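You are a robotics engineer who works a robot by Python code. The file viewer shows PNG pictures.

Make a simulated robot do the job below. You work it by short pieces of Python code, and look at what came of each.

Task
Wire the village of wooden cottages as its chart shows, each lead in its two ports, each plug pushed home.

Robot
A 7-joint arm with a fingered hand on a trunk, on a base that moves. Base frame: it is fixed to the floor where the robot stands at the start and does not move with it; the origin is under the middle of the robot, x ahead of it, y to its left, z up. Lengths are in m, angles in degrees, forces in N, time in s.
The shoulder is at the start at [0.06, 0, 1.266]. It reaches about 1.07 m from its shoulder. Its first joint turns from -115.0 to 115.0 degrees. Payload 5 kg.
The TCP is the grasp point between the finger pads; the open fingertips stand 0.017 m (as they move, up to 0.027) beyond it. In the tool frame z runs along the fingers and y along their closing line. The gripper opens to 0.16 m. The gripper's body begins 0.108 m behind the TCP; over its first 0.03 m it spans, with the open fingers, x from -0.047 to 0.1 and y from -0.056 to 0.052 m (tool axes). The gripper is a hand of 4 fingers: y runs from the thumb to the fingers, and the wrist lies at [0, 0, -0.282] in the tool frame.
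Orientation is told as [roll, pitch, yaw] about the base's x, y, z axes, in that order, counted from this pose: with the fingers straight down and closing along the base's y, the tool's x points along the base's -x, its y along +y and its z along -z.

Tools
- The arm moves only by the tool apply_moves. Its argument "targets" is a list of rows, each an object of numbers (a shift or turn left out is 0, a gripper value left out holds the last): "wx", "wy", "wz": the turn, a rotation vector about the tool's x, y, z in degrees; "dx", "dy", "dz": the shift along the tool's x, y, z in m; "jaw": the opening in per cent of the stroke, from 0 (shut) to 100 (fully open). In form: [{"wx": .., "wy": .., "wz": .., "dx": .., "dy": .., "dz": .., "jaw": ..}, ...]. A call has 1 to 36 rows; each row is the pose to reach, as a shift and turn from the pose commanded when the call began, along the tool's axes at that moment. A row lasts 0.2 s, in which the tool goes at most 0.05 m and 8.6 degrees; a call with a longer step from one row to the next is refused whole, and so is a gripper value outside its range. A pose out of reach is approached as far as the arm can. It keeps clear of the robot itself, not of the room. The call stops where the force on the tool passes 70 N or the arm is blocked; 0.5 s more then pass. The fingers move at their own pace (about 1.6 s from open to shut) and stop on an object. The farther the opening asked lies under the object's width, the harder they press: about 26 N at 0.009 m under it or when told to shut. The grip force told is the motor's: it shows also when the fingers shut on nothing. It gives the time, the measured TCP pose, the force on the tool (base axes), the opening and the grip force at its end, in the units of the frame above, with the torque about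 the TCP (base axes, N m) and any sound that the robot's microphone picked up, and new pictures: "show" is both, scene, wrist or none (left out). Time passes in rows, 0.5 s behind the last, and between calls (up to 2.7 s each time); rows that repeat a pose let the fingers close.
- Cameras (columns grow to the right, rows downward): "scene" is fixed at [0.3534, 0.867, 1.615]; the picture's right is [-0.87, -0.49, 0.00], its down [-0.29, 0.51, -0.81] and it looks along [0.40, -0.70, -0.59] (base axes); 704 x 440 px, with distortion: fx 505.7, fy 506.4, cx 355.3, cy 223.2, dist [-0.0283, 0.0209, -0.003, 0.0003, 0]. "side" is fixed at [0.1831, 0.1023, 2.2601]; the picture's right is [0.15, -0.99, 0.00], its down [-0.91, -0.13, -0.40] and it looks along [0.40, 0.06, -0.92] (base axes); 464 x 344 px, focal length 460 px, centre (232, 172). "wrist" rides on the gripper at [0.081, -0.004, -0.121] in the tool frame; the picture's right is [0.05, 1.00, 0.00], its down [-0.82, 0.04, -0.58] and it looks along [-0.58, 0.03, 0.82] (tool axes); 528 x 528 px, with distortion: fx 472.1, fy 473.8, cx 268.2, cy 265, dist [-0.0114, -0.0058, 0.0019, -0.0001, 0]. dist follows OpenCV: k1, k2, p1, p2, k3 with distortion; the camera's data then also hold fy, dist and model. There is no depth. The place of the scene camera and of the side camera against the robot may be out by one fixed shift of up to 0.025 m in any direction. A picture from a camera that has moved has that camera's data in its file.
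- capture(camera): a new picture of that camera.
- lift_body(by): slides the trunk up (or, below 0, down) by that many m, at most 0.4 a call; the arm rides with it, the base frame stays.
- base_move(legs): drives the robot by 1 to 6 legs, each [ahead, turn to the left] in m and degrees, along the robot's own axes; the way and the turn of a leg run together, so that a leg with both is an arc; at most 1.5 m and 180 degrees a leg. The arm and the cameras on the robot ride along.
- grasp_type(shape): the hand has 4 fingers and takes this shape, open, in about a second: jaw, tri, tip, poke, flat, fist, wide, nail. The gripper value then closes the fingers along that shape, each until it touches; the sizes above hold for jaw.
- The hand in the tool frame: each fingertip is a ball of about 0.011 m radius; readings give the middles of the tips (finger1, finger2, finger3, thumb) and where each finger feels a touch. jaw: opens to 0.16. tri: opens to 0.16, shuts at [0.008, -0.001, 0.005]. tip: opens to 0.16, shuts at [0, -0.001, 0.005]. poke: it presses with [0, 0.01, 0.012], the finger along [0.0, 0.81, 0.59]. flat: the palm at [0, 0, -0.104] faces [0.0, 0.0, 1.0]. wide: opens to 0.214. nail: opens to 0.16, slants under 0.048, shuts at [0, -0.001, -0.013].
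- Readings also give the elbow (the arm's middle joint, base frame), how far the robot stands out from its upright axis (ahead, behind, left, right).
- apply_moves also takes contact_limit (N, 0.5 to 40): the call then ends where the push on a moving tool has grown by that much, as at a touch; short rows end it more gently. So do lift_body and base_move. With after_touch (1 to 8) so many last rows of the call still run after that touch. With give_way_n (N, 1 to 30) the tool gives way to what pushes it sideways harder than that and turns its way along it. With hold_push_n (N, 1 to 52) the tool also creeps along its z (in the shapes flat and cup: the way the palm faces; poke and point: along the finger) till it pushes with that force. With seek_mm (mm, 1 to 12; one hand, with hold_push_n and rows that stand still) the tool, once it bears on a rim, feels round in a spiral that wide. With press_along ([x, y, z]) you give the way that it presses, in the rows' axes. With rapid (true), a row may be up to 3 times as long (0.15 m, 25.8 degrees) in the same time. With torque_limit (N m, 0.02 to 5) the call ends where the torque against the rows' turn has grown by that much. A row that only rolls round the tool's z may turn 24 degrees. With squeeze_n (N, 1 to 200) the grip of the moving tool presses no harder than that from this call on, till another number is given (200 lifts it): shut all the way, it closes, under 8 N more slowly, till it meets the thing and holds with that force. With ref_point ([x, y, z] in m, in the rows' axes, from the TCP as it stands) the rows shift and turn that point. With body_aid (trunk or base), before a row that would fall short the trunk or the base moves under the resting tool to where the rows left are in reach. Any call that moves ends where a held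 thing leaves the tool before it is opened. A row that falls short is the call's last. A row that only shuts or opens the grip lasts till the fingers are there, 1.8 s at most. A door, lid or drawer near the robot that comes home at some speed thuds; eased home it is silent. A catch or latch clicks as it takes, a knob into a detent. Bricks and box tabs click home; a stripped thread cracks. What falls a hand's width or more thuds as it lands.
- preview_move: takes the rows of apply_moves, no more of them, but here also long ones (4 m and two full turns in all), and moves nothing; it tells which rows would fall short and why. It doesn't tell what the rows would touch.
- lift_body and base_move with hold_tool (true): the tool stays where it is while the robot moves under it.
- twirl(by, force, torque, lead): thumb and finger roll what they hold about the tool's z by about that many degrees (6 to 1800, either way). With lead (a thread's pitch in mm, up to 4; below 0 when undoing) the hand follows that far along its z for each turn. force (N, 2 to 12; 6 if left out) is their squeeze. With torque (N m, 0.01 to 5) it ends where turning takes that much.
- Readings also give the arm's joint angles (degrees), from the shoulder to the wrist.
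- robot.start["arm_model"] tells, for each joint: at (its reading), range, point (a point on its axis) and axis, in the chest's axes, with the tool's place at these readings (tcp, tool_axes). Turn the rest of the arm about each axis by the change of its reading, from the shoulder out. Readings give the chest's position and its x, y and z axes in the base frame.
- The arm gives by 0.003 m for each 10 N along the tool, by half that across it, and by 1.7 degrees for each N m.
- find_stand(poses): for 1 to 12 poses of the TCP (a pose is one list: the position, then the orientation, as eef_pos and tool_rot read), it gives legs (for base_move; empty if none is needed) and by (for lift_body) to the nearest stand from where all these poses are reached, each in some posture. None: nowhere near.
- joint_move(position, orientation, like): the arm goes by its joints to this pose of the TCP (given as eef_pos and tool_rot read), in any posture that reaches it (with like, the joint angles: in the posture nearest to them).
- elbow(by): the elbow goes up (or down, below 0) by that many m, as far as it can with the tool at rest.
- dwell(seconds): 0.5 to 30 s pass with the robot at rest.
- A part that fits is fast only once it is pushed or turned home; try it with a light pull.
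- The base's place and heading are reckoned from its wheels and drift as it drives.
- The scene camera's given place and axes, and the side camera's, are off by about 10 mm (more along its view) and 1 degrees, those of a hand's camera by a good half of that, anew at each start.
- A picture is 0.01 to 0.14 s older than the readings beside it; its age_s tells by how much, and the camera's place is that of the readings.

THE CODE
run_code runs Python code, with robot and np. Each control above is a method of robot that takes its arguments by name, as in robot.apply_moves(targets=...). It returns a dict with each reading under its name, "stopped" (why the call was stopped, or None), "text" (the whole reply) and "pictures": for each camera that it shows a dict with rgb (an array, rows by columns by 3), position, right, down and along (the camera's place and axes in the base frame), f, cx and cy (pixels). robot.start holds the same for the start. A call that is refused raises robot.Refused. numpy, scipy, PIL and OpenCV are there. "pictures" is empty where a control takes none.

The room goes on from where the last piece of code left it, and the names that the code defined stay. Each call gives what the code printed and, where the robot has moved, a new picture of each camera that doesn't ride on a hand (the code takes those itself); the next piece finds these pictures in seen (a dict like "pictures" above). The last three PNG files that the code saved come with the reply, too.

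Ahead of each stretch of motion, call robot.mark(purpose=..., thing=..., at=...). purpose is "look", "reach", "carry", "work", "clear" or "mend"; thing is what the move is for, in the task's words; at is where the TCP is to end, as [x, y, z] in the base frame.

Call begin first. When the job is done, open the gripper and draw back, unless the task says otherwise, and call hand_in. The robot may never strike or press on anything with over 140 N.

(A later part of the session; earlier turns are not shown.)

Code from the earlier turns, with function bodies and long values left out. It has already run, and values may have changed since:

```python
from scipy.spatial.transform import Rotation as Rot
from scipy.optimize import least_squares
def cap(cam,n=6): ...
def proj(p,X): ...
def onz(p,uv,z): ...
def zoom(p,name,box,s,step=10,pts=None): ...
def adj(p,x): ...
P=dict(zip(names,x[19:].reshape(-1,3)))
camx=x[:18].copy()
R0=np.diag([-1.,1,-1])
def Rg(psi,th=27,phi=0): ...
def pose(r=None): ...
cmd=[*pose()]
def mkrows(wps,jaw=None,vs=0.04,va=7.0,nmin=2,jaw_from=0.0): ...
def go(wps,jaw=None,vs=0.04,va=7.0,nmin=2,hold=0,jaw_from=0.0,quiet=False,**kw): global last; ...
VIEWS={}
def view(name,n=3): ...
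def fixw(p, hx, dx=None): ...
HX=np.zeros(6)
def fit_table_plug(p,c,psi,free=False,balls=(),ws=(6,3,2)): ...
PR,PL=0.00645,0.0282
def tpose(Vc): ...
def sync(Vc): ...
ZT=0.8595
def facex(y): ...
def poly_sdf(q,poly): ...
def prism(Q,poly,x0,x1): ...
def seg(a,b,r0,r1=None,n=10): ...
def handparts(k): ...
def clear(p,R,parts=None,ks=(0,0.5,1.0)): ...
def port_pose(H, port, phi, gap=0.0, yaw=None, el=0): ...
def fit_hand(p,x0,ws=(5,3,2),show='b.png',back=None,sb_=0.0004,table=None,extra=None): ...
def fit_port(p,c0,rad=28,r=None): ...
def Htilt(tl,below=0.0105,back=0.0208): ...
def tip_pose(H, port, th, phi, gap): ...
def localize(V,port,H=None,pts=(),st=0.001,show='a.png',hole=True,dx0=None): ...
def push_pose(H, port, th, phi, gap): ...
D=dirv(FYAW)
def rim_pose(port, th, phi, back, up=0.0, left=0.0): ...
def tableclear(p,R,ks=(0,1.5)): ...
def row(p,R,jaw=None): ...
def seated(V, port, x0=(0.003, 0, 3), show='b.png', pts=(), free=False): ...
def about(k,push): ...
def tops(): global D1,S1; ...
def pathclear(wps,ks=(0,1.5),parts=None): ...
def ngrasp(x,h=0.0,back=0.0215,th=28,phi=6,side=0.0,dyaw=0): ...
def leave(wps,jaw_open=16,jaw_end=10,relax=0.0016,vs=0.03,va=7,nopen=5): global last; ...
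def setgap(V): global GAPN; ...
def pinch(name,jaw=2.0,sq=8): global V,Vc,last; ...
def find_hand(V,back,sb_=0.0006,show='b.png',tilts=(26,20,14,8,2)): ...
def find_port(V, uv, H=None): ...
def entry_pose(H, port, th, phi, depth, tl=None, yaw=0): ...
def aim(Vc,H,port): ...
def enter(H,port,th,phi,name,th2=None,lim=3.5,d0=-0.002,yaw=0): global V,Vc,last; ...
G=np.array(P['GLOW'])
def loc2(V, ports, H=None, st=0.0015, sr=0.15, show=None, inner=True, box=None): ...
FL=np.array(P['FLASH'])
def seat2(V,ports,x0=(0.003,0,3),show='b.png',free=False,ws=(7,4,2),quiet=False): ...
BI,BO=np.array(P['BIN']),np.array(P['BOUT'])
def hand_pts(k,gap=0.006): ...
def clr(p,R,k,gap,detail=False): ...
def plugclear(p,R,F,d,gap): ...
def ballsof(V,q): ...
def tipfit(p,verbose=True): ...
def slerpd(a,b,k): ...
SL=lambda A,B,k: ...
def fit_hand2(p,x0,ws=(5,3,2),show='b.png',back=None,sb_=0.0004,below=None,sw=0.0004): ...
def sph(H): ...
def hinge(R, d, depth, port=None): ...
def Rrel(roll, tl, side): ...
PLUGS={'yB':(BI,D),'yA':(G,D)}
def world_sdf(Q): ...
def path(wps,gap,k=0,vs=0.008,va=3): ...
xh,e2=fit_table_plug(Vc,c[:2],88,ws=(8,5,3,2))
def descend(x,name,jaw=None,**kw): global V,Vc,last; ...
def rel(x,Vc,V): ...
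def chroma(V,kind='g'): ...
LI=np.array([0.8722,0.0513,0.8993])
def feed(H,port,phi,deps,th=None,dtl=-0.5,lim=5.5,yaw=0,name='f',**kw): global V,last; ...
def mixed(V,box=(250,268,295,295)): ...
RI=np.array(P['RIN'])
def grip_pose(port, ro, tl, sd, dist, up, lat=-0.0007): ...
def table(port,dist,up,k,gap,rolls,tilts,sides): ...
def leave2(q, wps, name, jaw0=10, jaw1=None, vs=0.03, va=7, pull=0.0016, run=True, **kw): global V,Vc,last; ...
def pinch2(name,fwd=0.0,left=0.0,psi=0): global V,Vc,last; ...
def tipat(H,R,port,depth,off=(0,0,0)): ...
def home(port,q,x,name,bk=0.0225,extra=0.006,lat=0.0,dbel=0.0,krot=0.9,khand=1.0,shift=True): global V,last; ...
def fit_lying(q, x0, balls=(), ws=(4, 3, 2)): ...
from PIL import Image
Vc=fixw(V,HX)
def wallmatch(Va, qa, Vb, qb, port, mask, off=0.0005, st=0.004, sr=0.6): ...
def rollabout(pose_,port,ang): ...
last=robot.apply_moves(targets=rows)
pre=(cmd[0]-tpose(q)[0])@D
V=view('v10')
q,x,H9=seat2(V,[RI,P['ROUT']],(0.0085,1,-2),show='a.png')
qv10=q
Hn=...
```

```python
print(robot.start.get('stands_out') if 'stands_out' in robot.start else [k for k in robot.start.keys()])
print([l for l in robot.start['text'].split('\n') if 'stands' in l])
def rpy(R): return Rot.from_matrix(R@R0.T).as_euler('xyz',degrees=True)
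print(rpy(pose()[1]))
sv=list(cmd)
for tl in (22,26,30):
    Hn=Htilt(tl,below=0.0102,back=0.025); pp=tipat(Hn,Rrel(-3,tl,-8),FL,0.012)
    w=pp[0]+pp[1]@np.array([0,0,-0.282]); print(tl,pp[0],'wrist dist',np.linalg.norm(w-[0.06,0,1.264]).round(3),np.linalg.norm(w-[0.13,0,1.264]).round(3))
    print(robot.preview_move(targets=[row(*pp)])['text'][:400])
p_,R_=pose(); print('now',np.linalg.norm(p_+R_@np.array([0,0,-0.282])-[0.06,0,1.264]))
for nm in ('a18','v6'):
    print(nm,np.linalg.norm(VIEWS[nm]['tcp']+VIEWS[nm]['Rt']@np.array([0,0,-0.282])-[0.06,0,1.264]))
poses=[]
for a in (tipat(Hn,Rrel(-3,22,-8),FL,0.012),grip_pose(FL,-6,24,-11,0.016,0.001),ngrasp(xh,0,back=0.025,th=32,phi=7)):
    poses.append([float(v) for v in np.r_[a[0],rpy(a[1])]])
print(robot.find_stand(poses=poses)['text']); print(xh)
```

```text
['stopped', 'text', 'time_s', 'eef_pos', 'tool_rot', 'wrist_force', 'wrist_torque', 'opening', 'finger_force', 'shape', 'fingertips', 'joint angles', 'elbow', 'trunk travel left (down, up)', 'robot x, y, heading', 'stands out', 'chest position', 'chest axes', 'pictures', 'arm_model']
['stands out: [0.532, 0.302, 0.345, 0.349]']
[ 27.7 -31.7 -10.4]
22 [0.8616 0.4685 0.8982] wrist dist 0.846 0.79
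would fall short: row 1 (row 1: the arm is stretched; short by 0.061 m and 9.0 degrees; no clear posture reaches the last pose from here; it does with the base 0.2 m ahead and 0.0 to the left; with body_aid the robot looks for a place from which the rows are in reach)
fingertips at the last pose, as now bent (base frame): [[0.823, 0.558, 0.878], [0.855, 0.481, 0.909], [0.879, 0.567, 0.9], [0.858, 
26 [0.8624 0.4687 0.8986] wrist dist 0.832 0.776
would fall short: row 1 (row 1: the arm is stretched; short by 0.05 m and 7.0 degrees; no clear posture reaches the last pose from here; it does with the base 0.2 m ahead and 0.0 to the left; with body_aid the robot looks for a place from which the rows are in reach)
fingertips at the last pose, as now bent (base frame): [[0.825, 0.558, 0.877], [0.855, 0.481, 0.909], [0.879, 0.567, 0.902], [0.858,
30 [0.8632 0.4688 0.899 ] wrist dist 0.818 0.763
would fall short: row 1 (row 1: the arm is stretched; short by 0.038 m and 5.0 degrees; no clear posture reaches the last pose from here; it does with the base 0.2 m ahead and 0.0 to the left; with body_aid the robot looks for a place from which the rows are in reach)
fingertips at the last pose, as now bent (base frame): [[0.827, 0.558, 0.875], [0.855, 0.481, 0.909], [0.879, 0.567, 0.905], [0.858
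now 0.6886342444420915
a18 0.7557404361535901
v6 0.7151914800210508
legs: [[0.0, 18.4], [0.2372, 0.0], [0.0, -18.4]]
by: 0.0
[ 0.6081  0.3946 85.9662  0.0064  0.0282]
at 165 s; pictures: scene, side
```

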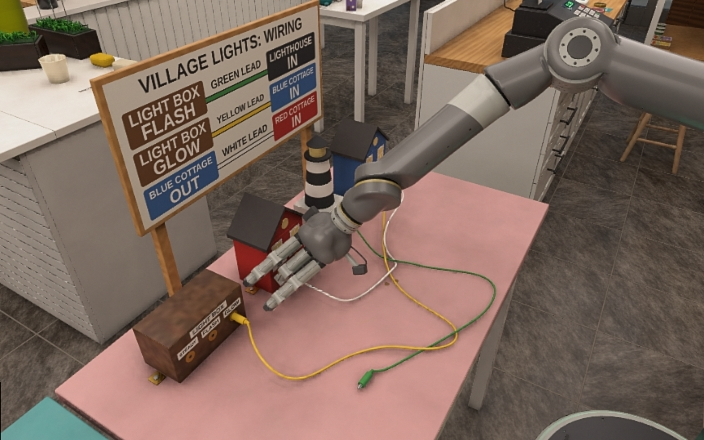

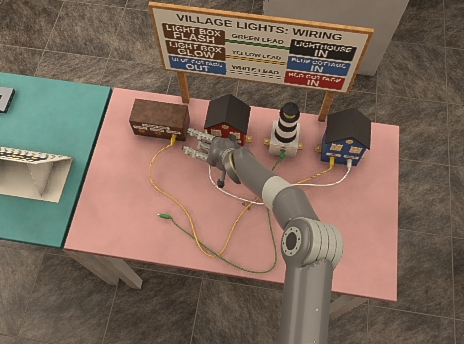

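```python
S1=adj(cap('scene'),camx[:6]); D1=adj(cap('side'),camx[6:12])
def brighten(p,g=0.6):
    q=dict(p); q['rgb']=(255*(p['rgb']/255.)**g).astype(np.uint8); return q
def ring(c,r,z,n=72): a=np.linspace(0,2*np.pi,n,endpoint=False); return np.c_[c[0]+r*np.cos(a),c[1]+r*np.sin(a),np.full(n,z)]
zoom(brighten(S1),'a.png',(400,200,704,440),4,20,np.r_[proj(S1,ring((0,0),0.345,0.3)),proj(S1,ring((0,0),0.3,0.3))])
zoom(brighten(D1),'b.png',(40,200,420,344),4,20)
print(robot.start['text'])
for uv in ((481,405),(470,400)): print(onz(S1,uv,0.0))
```

```text
time_s: 0.0
eef_pos: [0.4657, -0.242, 1.1585]
tool_rot: [0.1, 0.0, 0.0]
wrist_force: [0.6, -0.2, 0.1]
wrist_torque: [0.03, -0.01, -0.02]
opening: 0.1597
finger_force: 0.1
shape: jaw
fingertips: [[0.0303, 0.0898, 0.0071], [0.0, 0.0898, 0.0076], [-0.0305, 0.0899, 0.0069], [0.0004, -0.0923, 0.0051]]
joint angles: [11.9, 14.1, -21.2, 111.8, -11.4, 64.7, -143.6]
elbow: [0.1869, -0.0447, 1.6324]
trunk travel left (down, up): [-0.875, 0.115]
robot x, y, heading: [0.0, -0.0023, -0.2]
stands out: [0.532, 0.302, 0.345, 0.349]
chest position: [-0.0009, -0.0004, 1.2668]
chest axes: [[1.0, 0.0, 0.0], [0.0, 1.0, 0.0], [0.0, 0.0, 1.0]]
[ 0.4797 -0.2797  0.    ]
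[ 0.5215 -0.2804  0.    ]
at 165 s; pictures: a.png, b.png
```

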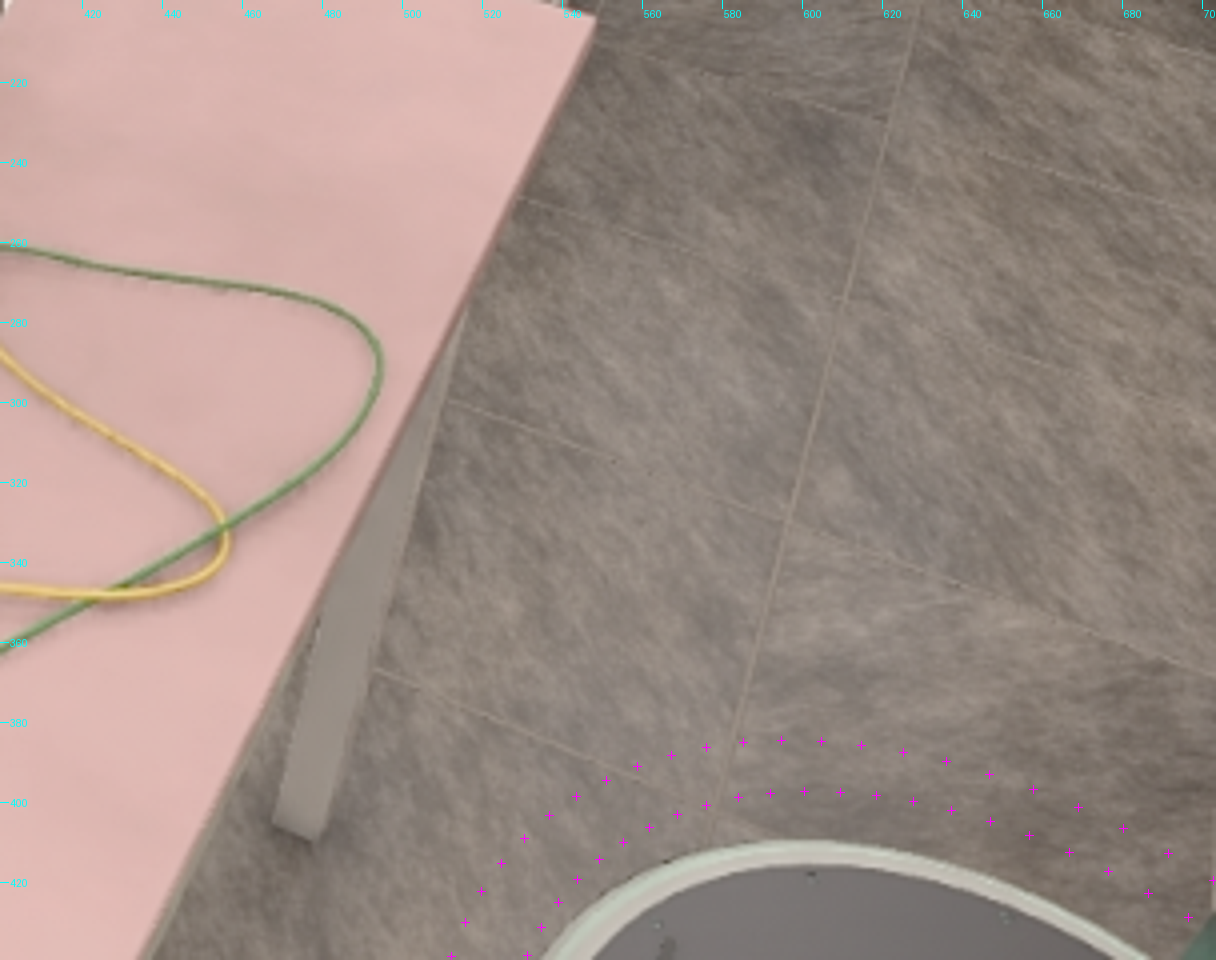

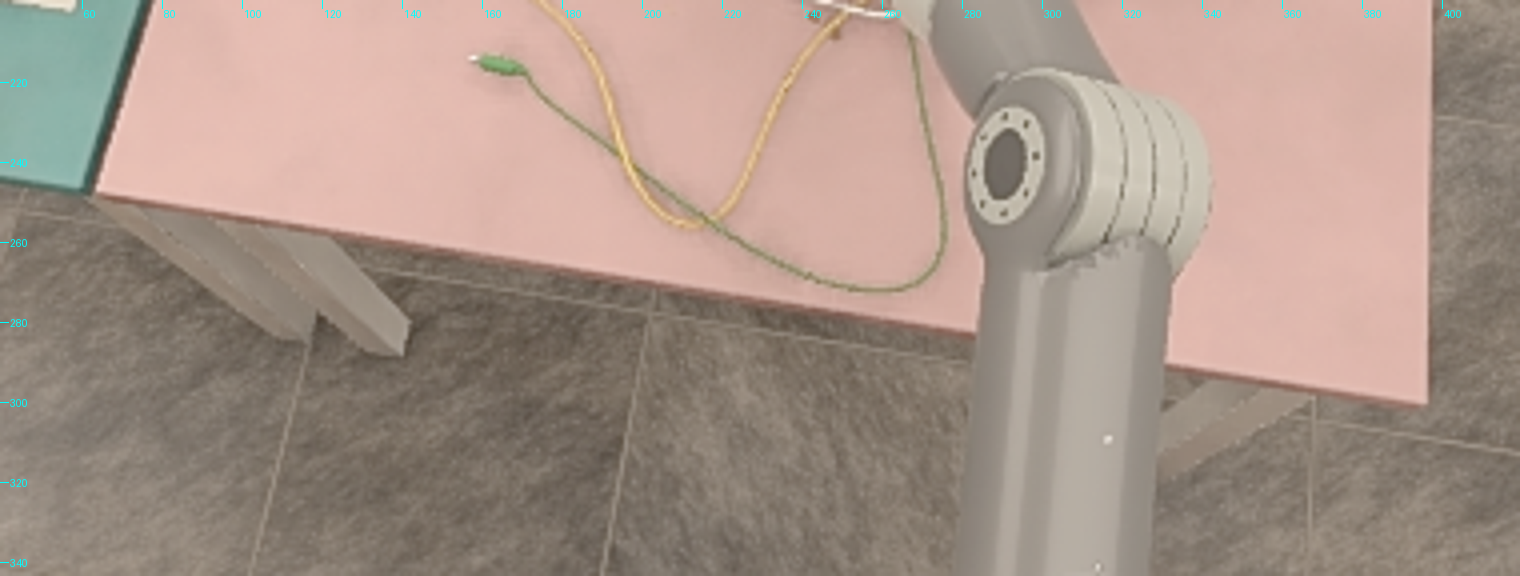

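```python
am=robot.start['arm_model']; print(am)
def basepose(a,t):
    t=np.radians(t); return (np.array([a*np.sin(t)/t,a*(1-np.cos(t))/t,0]) if abs(t)>1e-6 else np.array([a,0,0.])),Rot.from_euler('z',t).as_matrix()
pre=ngrasp(xh,0.040,back=0.025,th=32,phi=7); pick=ngrasp(xh,0,back=0.025,th=32,phi=7)
Hn=Htilt(24,below=0.0102,back=0.025); ent=tipat(Hn,Rrel(-3,24,-8),FL,0.012)
p_,R_=tpose(qv10); cmd_sv=list(cmd)
seq=[(p_+[-0.04,-0.005,0.035],R_),(np.array([0.72,0.33,0.94]),Rg(35,31,12)),pre]
for a,t in ((0.14,20),(0.16,0),(0.12,25)):
    b,Q=basepose(a,t); v=lambda w:(Q.T@(w[0]-b),Q.T@w[1])
    s2=seq+[((pre[0]+v(pre)[0])/2,SL(pre[1],v(pre)[1],0.5)),v(pre),v(pick),v((np.array([0.66,0.46,0.92]),Rg(50,30,4))),v((np.array([0.76,0.47,0.91]),Rg(15,26,0))),v(ent)]
    r=robot.preview_move(targets=[row(*w) for w in s2]); print(a,t,r['text'][:500]); print({k:r[k] for k in r if k not in('text','pictures')} if a==0.14 else '')
```

```text
{'at': [11.92, 14.07, -21.19, 111.81, -11.43, 64.67, -143.61], 'range': [[-112.0, 112.0], [-18.0, 155.0], [-147.0, 147.0], [2.0, 147.0], [-164.0, 164.0], [-164.0, 164.0], [-172.0, 172.0]], 'point': [[0.06, 0.0, -0.0999], [0.0599, 0.0, 0.0001], [0.0876, -0.0058, 0.1126], [0.184, -0.0408, 0.3664], [0.2881, -0.1114, 0.3269], [0.4656, -0.2405, 0.1743], [0.4656, -0.2405, 0.1043]], 'axis': [[0.0, 0.0, -1.0], [0.2065, 0.9785, 0.0], [0.2378, -0.0502, 0.97], [0.5356, 0.8399, -0.0879], [0.6639, -0.4831, -0.5709], [0.6972, 0.5137, -0.5001], [0.0001, 0.0, -1.0]], 'slides': [False, False, False, False, False, False, False], 'tcp': [0.4656, -0.2405, -0.1075], 'tool_axes': [[-1.0, 0.0001, -0.0001], [0.0001, 1.0, 0.0], [0.0001, 0.0, -1.0]]}
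0.14 20 every row is in reach
fingertips at the last pose, as now bent (base frame): [[0.828, 0.266, 0.878], [0.831, 0.183, 0.911], [0.883, 0.257, 0.902], [0.824, 0.156, 0.914]]
{'stopped': None, 'every row is in reach': '', 'fingertips at the last pose, as now bent (base frame)': [[0.828, 0.266, 0.878], [0.831, 0.183, 0.911], [0.883, 0.257, 0.902], [0.824, 0.156, 0.914]]}
0.16 0 every row is in reach
fingertips at the last pose, as now bent (base frame): [[0.664, 0.558, 0.878], [0.695, 0.481, 0.91], [0.719, 0.567, 0.902], [0.698, 0.452, 0.913]]

0.12 25 every row is in reach
fingertips at the last pose, as now bent (base frame): [[0.867, 0.183, 0.879], [0.862, 0.1, 0.911], [0.92, 0.168, 0.902], [0.852, 0.073, 0.914]]
at 165 s; pictures: scene, side
```

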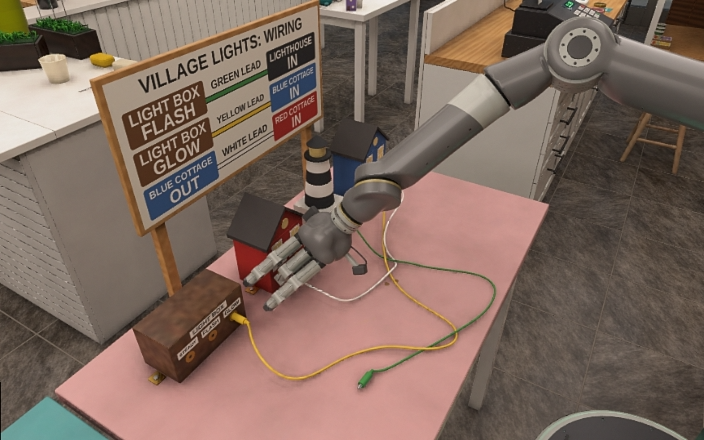

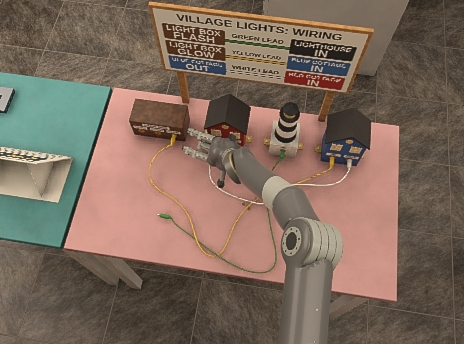

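```python
AP=np.array(am['point']); AX=np.array(am['axis']); AX/=np.linalg.norm(AX,axis=1)[:,None]; A0=np.array(am['at']); RG=np.array(am['range'])
def fk(j,chest=np.array([0,0,1.264])):
    R=np.eye(3); t=np.zeros(3); pts=[]
    for i in range(7):
        pts.append(R@AP[i]+t+chest); Q=Rot.from_rotvec(AX[i]*np.radians(j[i]-A0[i])).as_matrix(); t=R@(AP[i]-Q@AP[i])+t; R=R@Q
    return R@np.array(am['tcp'])+t+chest,R@np.array(am['tool_axes']).T,np.array(pts)
def ik(j0,p,R,w=0.002):
    def f(j):
        a,B,_=fk(j); return np.r_[(a-p)*1000,np.degrees(Rot.from_matrix(B@R.T).as_rotvec())*5,(j-j0)*w]
    s=least_squares(f,j0,bounds=(RG[:,0],RG[:,1])); return s.x,np.abs(s.fun[:6]).max()
j=np.array(last['joint angles']); print(fk(j)[0],pose()[0])
def follow(j,a,b,n=12):
    for k in np.linspace(0,1,n+1)[1:]: j,e=ik(j,a[0]*(1-k)+b[0]*k,SL(a[1],b[1],k))
    return j,e
cur=(p_,R_)
for w in seq: j,e=follow(j,cur,w); cur=w; print(j.round(0),round(e,2),fk(j)[2][3].round(2))
j_pre=j.copy()
for a,t in ((0.14,20),(0.16,0),(0.12,25)):
    b,Q=basepose(a,t); v=lambda w:(Q.T@(w[0]-b),Q.T@w[1]); j=j_pre.copy(); cur=pre; print(a,t)
    for w in [v(pre),v(pick),v((np.array([0.66,0.46,0.92]),Rg(50,30,4))),v((np.array([0.76,0.47,0.91]),Rg(15,26,0))),v(ent)]:
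        j,e=follow(j,cur,w); cur=w; print('  ',j.round(0),round(e,2),fk(j)[2][3].round(2))
```

```text
[0.8583 0.2738 0.8915] [0.8607 0.274  0.8908]
[ -0.  63.  22.  82. -59.   0. -25.] 0.0 [0.42 0.02 1.41]
[ 12.  66.  48.  89. -68.  23. -68.] 0.0 [ 0.42 -0.05  1.4 ]
[  16.   83.   65.   85.  -66.   47. -137.] 0.0 [ 0.44 -0.07  1.3 ]
0.14 20
   [  43.   71.   58.  114.  -70.   26. -114.] 0.0 [ 0.35 -0.23  1.37]
   [  41.   74.   54.  112.  -72.   23. -113.] 0.0 [ 0.37 -0.22  1.35]
   [ -9.  45.  10. 112. -36.  -8. -64.] 0.0 [0.36 0.05 1.51]
   [-29.  54. -11.  91. -21.  15. -48.] 0.0 [0.36 0.16 1.46]
   [-22.  67.  -9.  63. -22.  37. -58.] 0.0 [0.41 0.13 1.38]
0.16 0
   [  16.   69.   57.  115.  -76.   23. -101.] 0.0 [ 0.42 -0.07  1.38]
   [ 14.  72.  52. 112. -79.  19. -98.] 0.0 [ 0.43 -0.06  1.36]
   [   1.   66.   56.  111. -122.   39.  -24.] 0.0 [0.42 0.02 1.4 ]
   [ -12.   71.   53.   88. -113.   60.  -16.] 0.0 [0.42 0.11 1.37]
   [ -18.   79.   51.   60. -103.   67.  -36.] 0.0 [0.42 0.15 1.31]
0.12 25
   [  49.   73.   59.  111.  -68.   30. -120.] 0.0 [ 0.33 -0.26  1.36]
   [  48.   76.   55.  109.  -69.   27. -120.] 0.0 [ 0.34 -0.26  1.34]
   [  1.  47.  13. 110. -43.  -5. -62.] 0.0 [0.37 0.   1.5 ]
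   [-19.  55.  -6.  88. -29.  17. -45.] 0.0 [0.38 0.11 1.45]
   [-12.  69.  -3.  58. -30.  40. -57.] 0.0 [0.43 0.08 1.36]
at 165 s; pictures: none, as the robot has not moved
```

```python
p_,R_=tpose(qv10); u=R_@np.array([-np.sin(np.radians(32)),0,-np.cos(np.radians(32))]); print(u)
S1=adj(cap('scene'),camx[:6]); 
pre=ngrasp(np.r_[0.606,0.396,87.0],0.036,back=0.025,th=32,phi=7)
wl=[(p_-D*0.004+u*0.013,R_),(p_-D*0.028+u*0.034,R_),(np.array([0.775,0.285,0.945]),Rg(12,32,18)),(np.array([0.675,0.345,0.94]),Rg(55,32,11)),pre]
leave2(qv10,wl,'h0',run=False); print(pre[0])
cmd[:]=(p_,R_); print(path(wl,0.016,k=0.5)[:10])
```

```text
[-0.0176 -0.4018  0.9155]
[('f2-wB', 1.0), ('f2-wB', 2.6), ('f2-wB', 5.7), ('f2-wB', 9.9), ('f2-wB', 15.5), ('f2-wB', 20.1), ('f2-wB', 25.3), ('th-wB', 30.0)] ('th-wB', 34.0) 17
every row is in reach
fingertips at the last pose, as now bent (base frame): [[0.506, 0.373, 0.895], [0.592, 0.385, 0.915], [0.511, 0.424, 0.926], [0.621, 0.382, 0.913]]
[0.6063 0.392  0.9009]
[('f2-wB', 1.0), ('f2-wB', 2.7), ('f2-wB', 5.8), ('f2-wB', 10.0), ('f2-wB', 15.5), ('f2-wB', 20.1), ('f2-wB', 25.4), ('th-wB', 30.0), ('th-wB', 34.1), ('th-wB', 38.5)]
at 165 s; pictures: scene, side
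```

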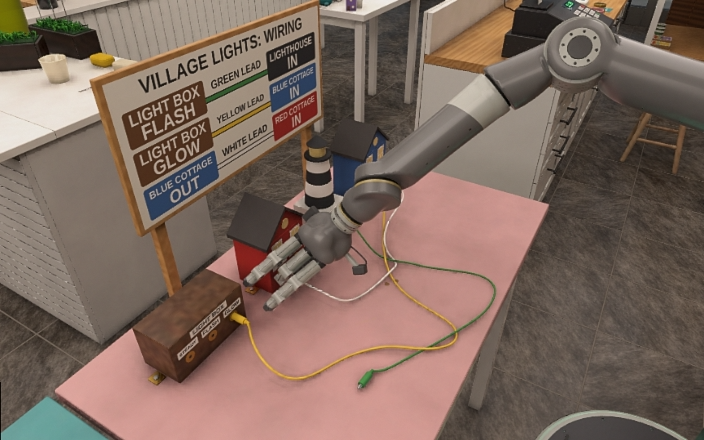

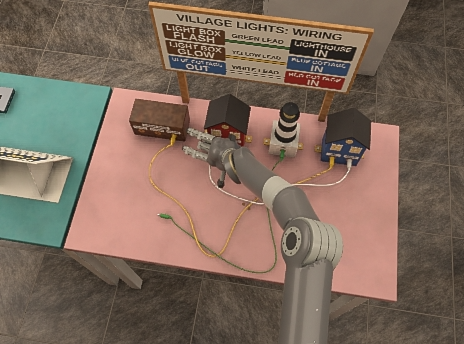

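```python
robot.mark(purpose="reach",thing="green lead's second plug",at=[float(v) for v in pre[0].round(3)])
leave2(qv10,wl,'h0',jaw0=10,jaw1=8,squeeze_n=20)
Image.fromarray(V['rgb']).save('c.png')
xh0,e=fit_table_plug(Vc,(0.606,0.396),87,balls=ballsof(V,Vc))
u_=proj(Vc,np.array([xh0[0],xh0[1],ZT+PR])).astype(int); zoom(V,'a.png',(u_[0]-60,u_[1]-70,u_[0]+60,u_[1]+70),7,10,e)
```

```text
time_s: 169.2
eef_pos: [0.6046, 0.3899, 0.9013]
tool_rot: [8.4, -31.7, 82.5]
wrist_force: [-0.1, 2.3, 0.3]
wrist_torque: [0.02, 0.0, 0.01]
opening: 0.0128
finger_force: 0.2
shape: nail
fingertips: [[0.0299, 0.1247, -0.0153], [-0.0001, 0.0168, -0.0118], [-0.0295, 0.1244, -0.0147], [-0.0001, -0.0195, -0.0148]]
joint angles: [15.9, 82.7, 64.7, 85.1, -65.1, 47.1, -138.8]
elbow: [0.4404, -0.0692, 1.2951]
joints allow a turn about the tool's z of: [360.0, -30.0]
trunk travel left (down, up): [-0.873, 0.117]
robot x, y, heading: [0.0, -0.0023, -0.2]
stands out: [0.696, 0.302, 0.432, 0.345]
chest position: [0.0005, 0.0006, 1.2621]
chest axes: [[1.0, 0.0, -0.0002], [0.0, 1.0, 0.0], [0.0002, 0.0, 1.0]]
plug [ 0.6057  0.3986 85.5382  0.0064  0.0282] rms mm 0.12183930654654432 73
at 169 s; pictures: scene, side, c.png, a.png
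```

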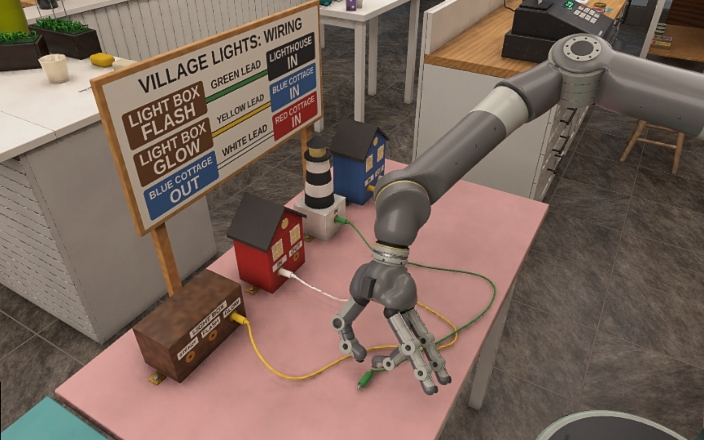

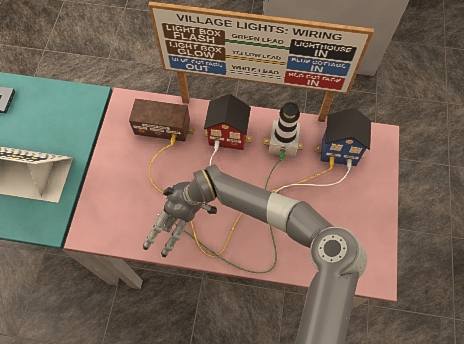

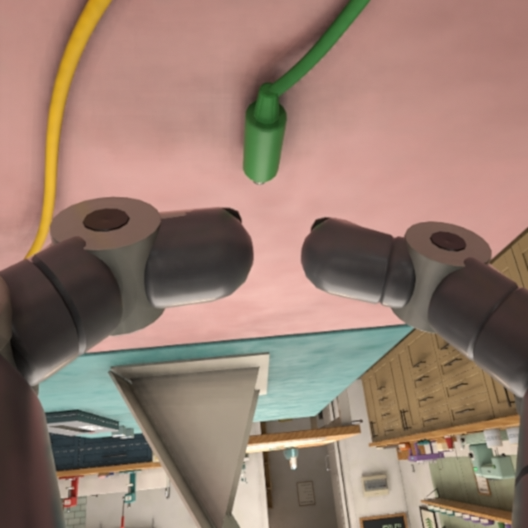

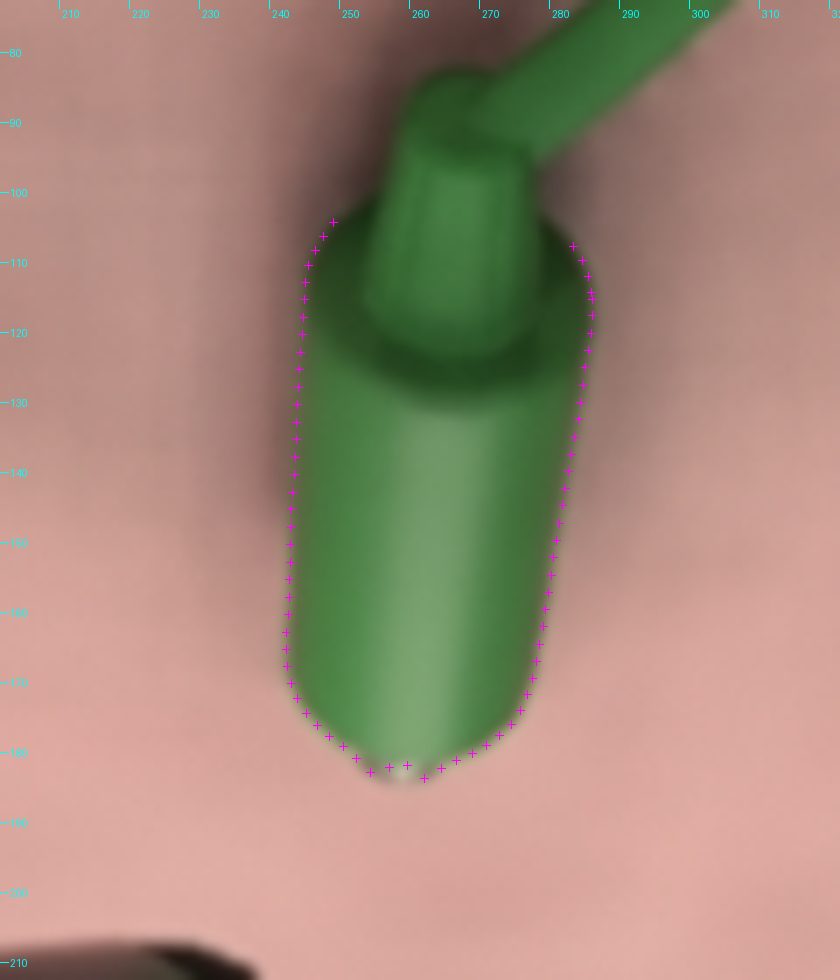

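```python
robot.mark(purpose="reach",thing="green lead's second plug (base nearer, so that light box FLASH is in reach)",at=[0.605,0.390,0.901])
last=robot.base_move(legs=[[0.15,0]],hold_tool=True); print(last['text'])
V=view('h1'); Vc=fixw(V,HX); Image.fromarray(V['rgb']).save('c.png')
xh1,e=fit_table_plug(Vc,xh0[:2],xh0[2],balls=ballsof(V,Vc),ws=(12,6,3,2))
u_=proj(Vc,np.array([xh1[0],xh1[1],ZT+PR])).astype(int); zoom(V,'a.png',(u_[0]-60,u_[1]-70,u_[0]+60,u_[1]+70),7,10,e)
```

```text
time_s: 172.7
eef_pos: [0.6087, 0.3909, 0.9022]
tool_rot: [8.5, -31.7, 82.4]
wrist_force: [0.2, 1.2, 0.4]
wrist_torque: [-0.02, 0.01, 0.02]
opening: 0.0128
finger_force: 0.1
shape: nail
fingertips: [[0.0299, 0.1247, -0.0153], [-0.0001, 0.0168, -0.0118], [-0.0295, 0.1244, -0.0147], [-0.0001, -0.0195, -0.0148]]
joint angles: [16.9, 71.2, 57.5, 112.8, -74.2, 25.3, -105.8]
elbow: [0.5765, -0.0763, 1.3687]
trunk travel left (down, up): [-0.873, 0.117]
robot x, y, heading: [0.1509, -0.005, 0.2]
stands out: [0.547, 0.302, 0.432, 0.345]
chest position: [0.1527, -0.0008, 1.2641]
chest axes: [[1.0, 0.0008, -0.0006], [-0.0008, 1.0, -0.0001], [0.0006, 0.0001, 1.0]]
plug [ 0.6089  0.3973 85.4715  0.0064  0.0282] rms mm 0.12581929045669896 73
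at 173 s; pictures: scene, side, c.png, a.png
```

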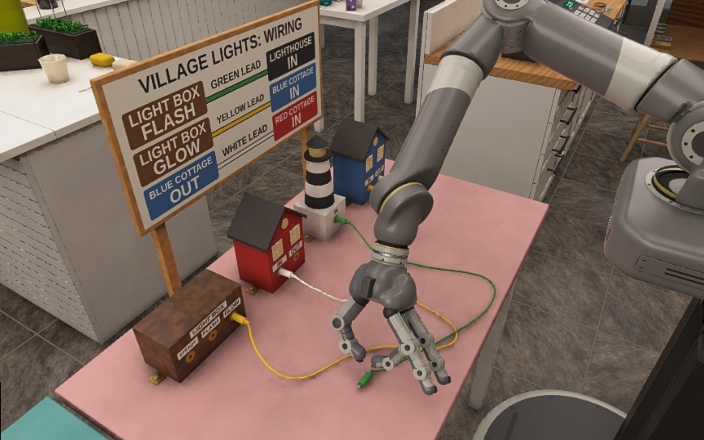

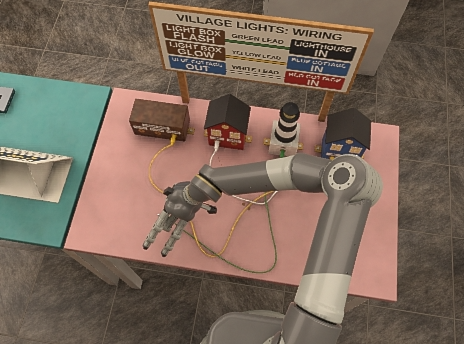

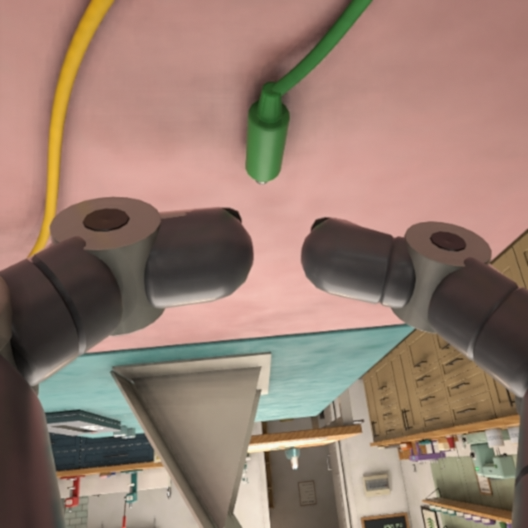

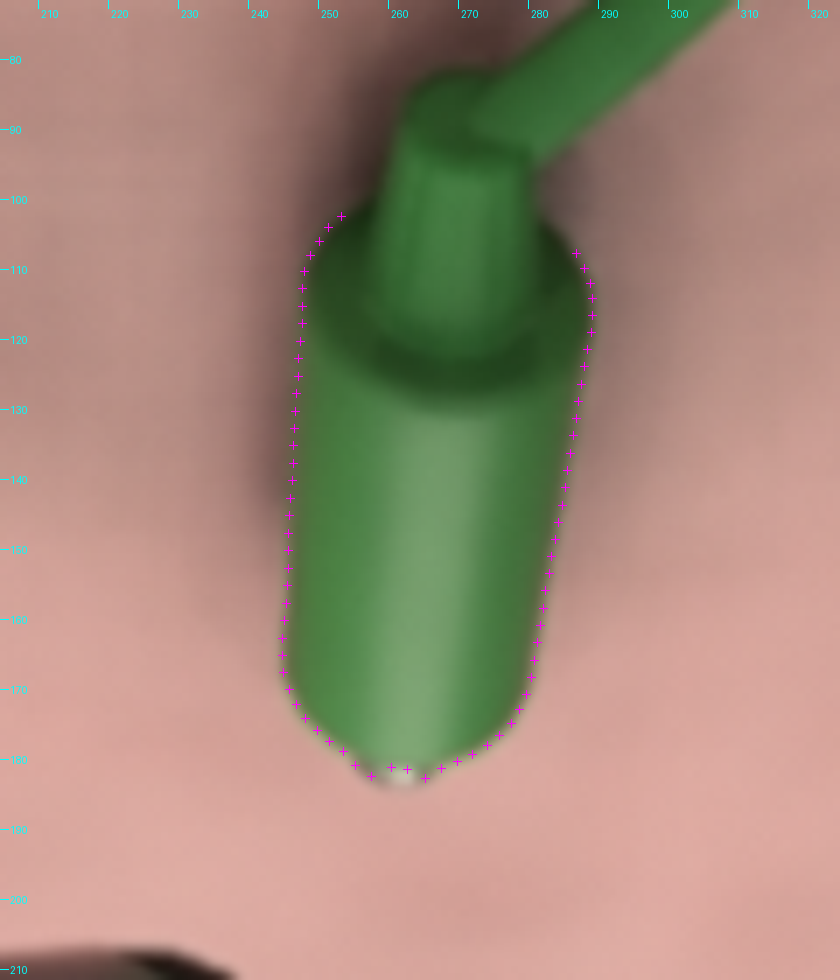

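```python
sync(Vc); setgap(V)
tp,_=ngrasp(xh1,0,back=0.0255,th=32,phi=7)
robot.mark(purpose="reach",thing="green lead's second plug",at=[float(v) for v in tp.round(3)])
descend(xh1,'h2',back=0.0255,th=32,phi=7)
xh2,e=fit_table_plug(Vc,xh1[:2],xh1[2],balls=ballsof(V,Vc),ws=(8,4,2)); rel(xh2,Vc,V)
u_=proj(Vc,np.array([xh2[0],xh2[1],ZT+PR])).astype(int); zoom(V,'a.png',(u_[0]-60,u_[1]-80,u_[0]+60,u_[1]+70),7,10,e)
```

```text
time_s: 175.7
eef_pos: [0.6076, 0.3917, 0.8651]
tool_rot: [8.1, -31.4, 81.2]
wrist_force: [-0.6, -0.1, 1.3]
wrist_torque: [-0.01, -0.01, -0.02]
opening: 0.0129
finger_force: 0.1
shape: nail
fingertips: [[0.0299, 0.1247, -0.0153], [-0.0001, 0.0168, -0.0118], [-0.0295, 0.1244, -0.0147], [-0.0001, -0.0195, -0.0148]]
touch: [-, -, -, [0.0084, -0.0209, -0.0015]]
joint angles: [13.0, 72.1, 51.7, 111.3, -77.4, 19.5, -98.8]
elbow: [0.5848, -0.0511, 1.3578]
joints allow a turn about the tool's z of: [360.0, -70.0]
trunk travel left (down, up): [-0.873, 0.117]
robot x, y, heading: [0.1507, -0.005, 0.2]
stands out: [0.546, 0.302, 0.437, 0.345]
chest position: [0.1528, -0.0004, 1.264]
chest axes: [[1.0, 0.0007, 0.0], [-0.0007, 1.0, 0.0], [0.0, 0.0, 1.0]]
stopped in row 11: the force on the tool changed by as much as was asked; the commanded pose now lies on the row's line, as far along as the tool got
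off the plan mm [-1.4902 -1.0383 -0.8538]
plug [ 0.6073  0.3958 85.278   0.0064  0.0282] rms mm 0.11465058175557863 58
thumb, finger (back,left,height): [[25.8, -20.7, 14.6], [24.3, 16.2, 16.5]]
at 176 s; pictures: scene, side, a.png
```

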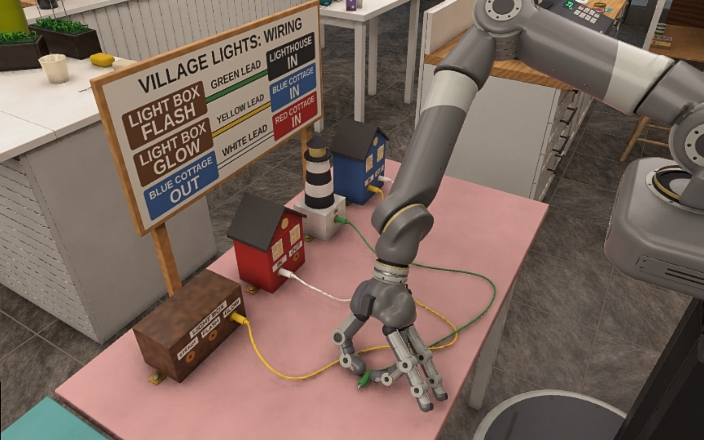

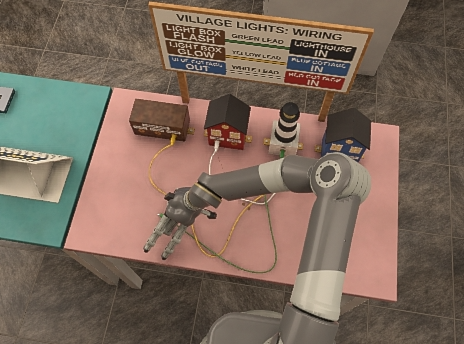

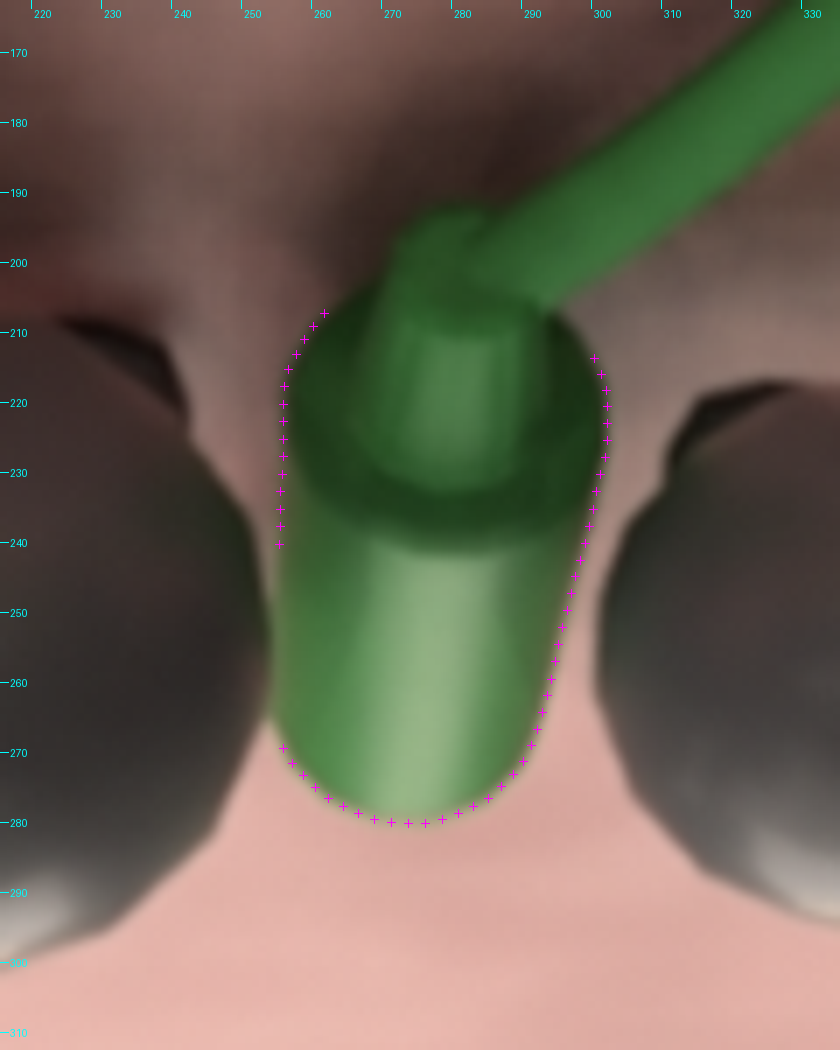

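```python
pinch2('h3',fwd=-0.0003,left=0.001,psi=xh2[2])
p,R=tpose(Vc)
H0=Htilt(32,below=0.0078,back=0.0245)
H=fit_hand(V,H0,table=(p,R),show='a.png',ws=(5,3,2))
H2=fit_hand2(V,H,back=0.0245,show='b.png',ws=(3,2))
```

```text
time_s: 177.6
eef_pos: [0.604, 0.3906, 0.8639]
tool_rot: [8.5, -31.1, 81.0]
wrist_force: [0.6, -1.1, 6.4]
mean force: [0.22, -0.21, 6.16]
wrist_torque: [-0.1, 0.18, 0.02]
opening: 0.0052
finger_force: 13.3
shape: nail
fingertips: [[0.0305, 0.1152, -0.008], [-0.0009, 0.0131, -0.0115], [-0.0299, 0.1082, -0.0028], [-0.0006, -0.0156, -0.0141]]
touch: [[0.035, 0.1141, 0.001], [-0.0019, 0.005, -0.0024], -, [0.002, -0.0104, -0.0028]]
joint angles: [13.3, 72.5, 52.0, 111.3, -77.0, 20.1, -99.6]
elbow: [0.5839, -0.0561, 1.3571]
joints allow a turn about the tool's z of: [360.0, -70.0]
trunk travel left (down, up): [-0.873, 0.117]
robot x, y, heading: [0.1507, -0.005, 0.2]
stands out: [0.543, 0.302, 0.44, 0.345]
chest position: [0.1525, -0.0007, 1.264]
chest axes: [[1.0, 0.0007, 0.0002], [-0.0007, 1.0, 0.0002], [-0.0002, -0.0002, 1.0]]
held [-0.0168 -0.0007  0.0072 32.6969 -0.4565] n 19 10 rms 0.57 back 24.9 below 7.7
held [-0.0165 -0.0007  0.0068 32.8202 -0.4481] dr -0.02 n 17 10 rms 0.41 back 24.5 below 7.5
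at 178 s; pictures: scene, side, a.png, b.png
```

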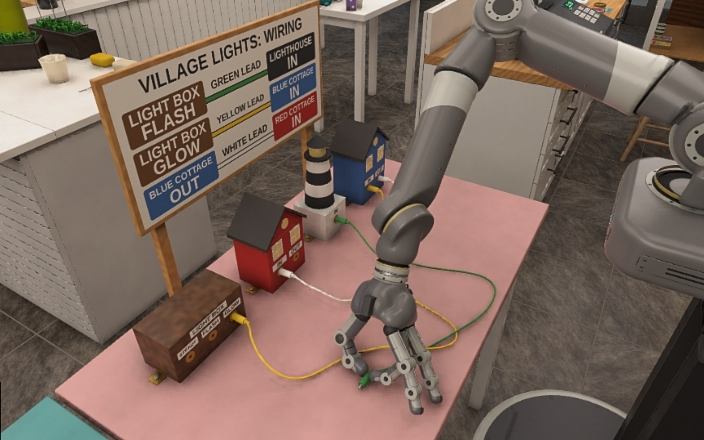

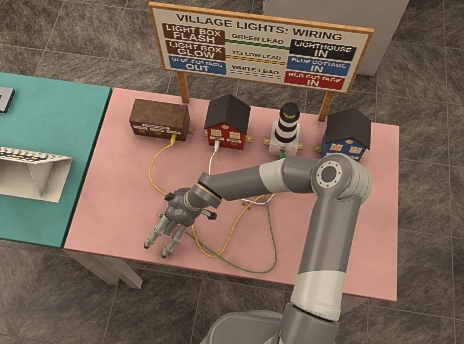

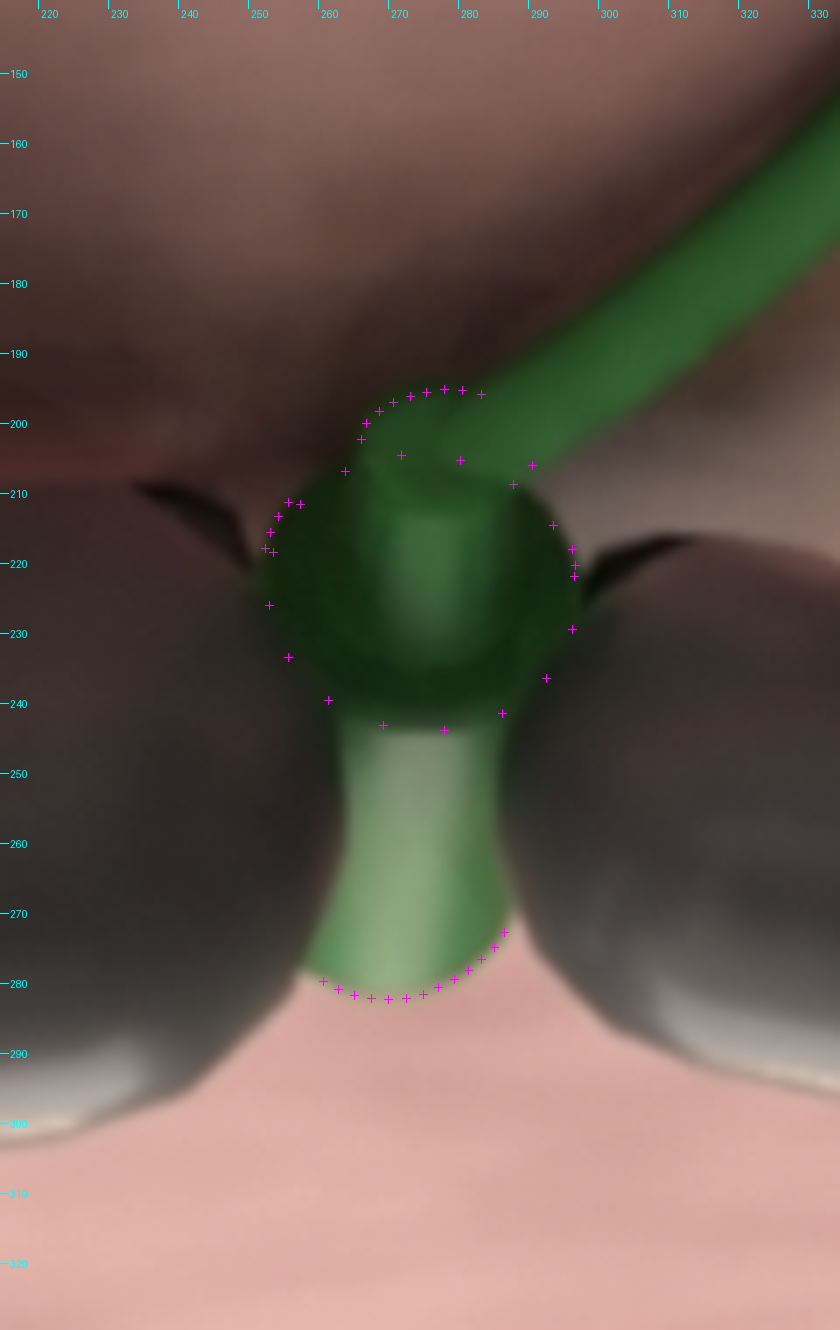

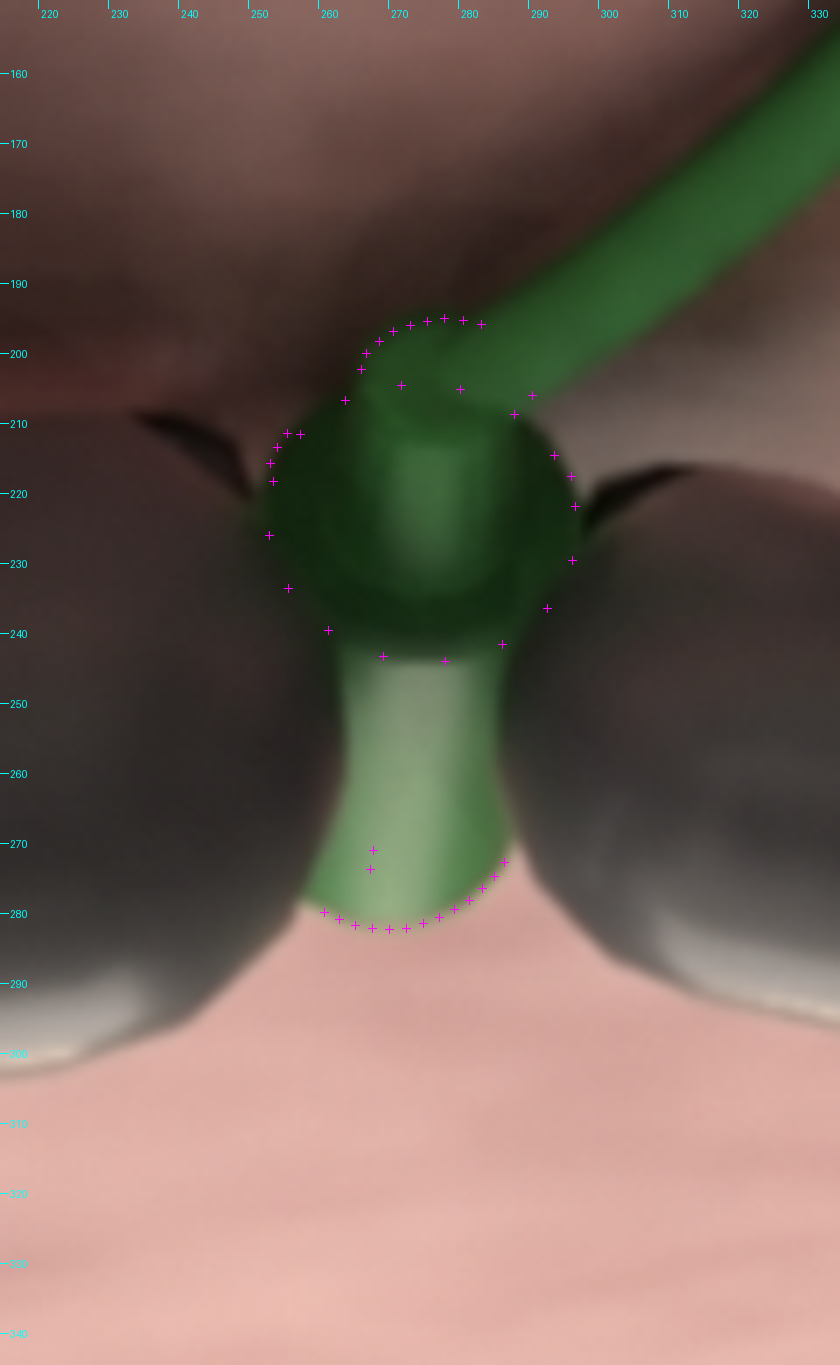

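```python
H=H.copy(); sync(Vc); cmd[0]=cmd[0]-[0,0,0.003]
He=Htilt(27.5,below=0.0100,back=0.0248); He[4]=-0.5
Re=Rrel(-1,27.5,-7.5); pe,_=tipat(He,Re,FL,-0.008,(0,-0.001,0.001))
wps=[(cmd[0]+[0,0,0.017],cmd[1]),(np.array([0.618,0.422,0.908]),Rg(72,32,7)),(np.array([0.685,0.460,0.920]),Rg(38,30,5)),(np.array([0.770,0.463,0.914]),Rg(12,28.5,2)),(pe-D*0.025+[0,-0.002,0.004],Re),(pe,Re)]
rr=mkrows(wps,vs=0.022,va=5.5); print(len(rr)); print(robot.preview_move(targets=rr[:36])['text'])
for k in (1.5,0.7):
    cl=path(wps,0.006,k=k); print(cl[:5],min(cl[6:],key=lambda t:t[1]),cl[-3:])
print(pe)
```

```text
21
every row is in reach
fingertips at the last pose, as now bent (base frame): [[0.801, 0.577, 0.894], [0.836, 0.479, 0.913], [0.856, 0.577, 0.918], [0.839, 0.45, 0.916]]
[('f1-table', -14.8), ('f1-table', -7.8), ('f1-table', -0.9), ('f1-table', 5.5), ('f1-table', 11.7)] ('th-yA', 6.1) [('f1-table', 10.0), ('th-yA', 7.0), ('th-yA', 6.1)]
[('f1-table', -4.7), ('f1-table', 2.4), ('f1-table', 9.3), ('f1-table', 15.6), ('f1-table', 21.8)] ('th-yA', 6.1) [('th-yA', 10.3), ('th-yA', 7.0), ('th-yA', 6.1)]
[0.8428 0.4682 0.8994]
at 178 s; pictures: scene, side
```

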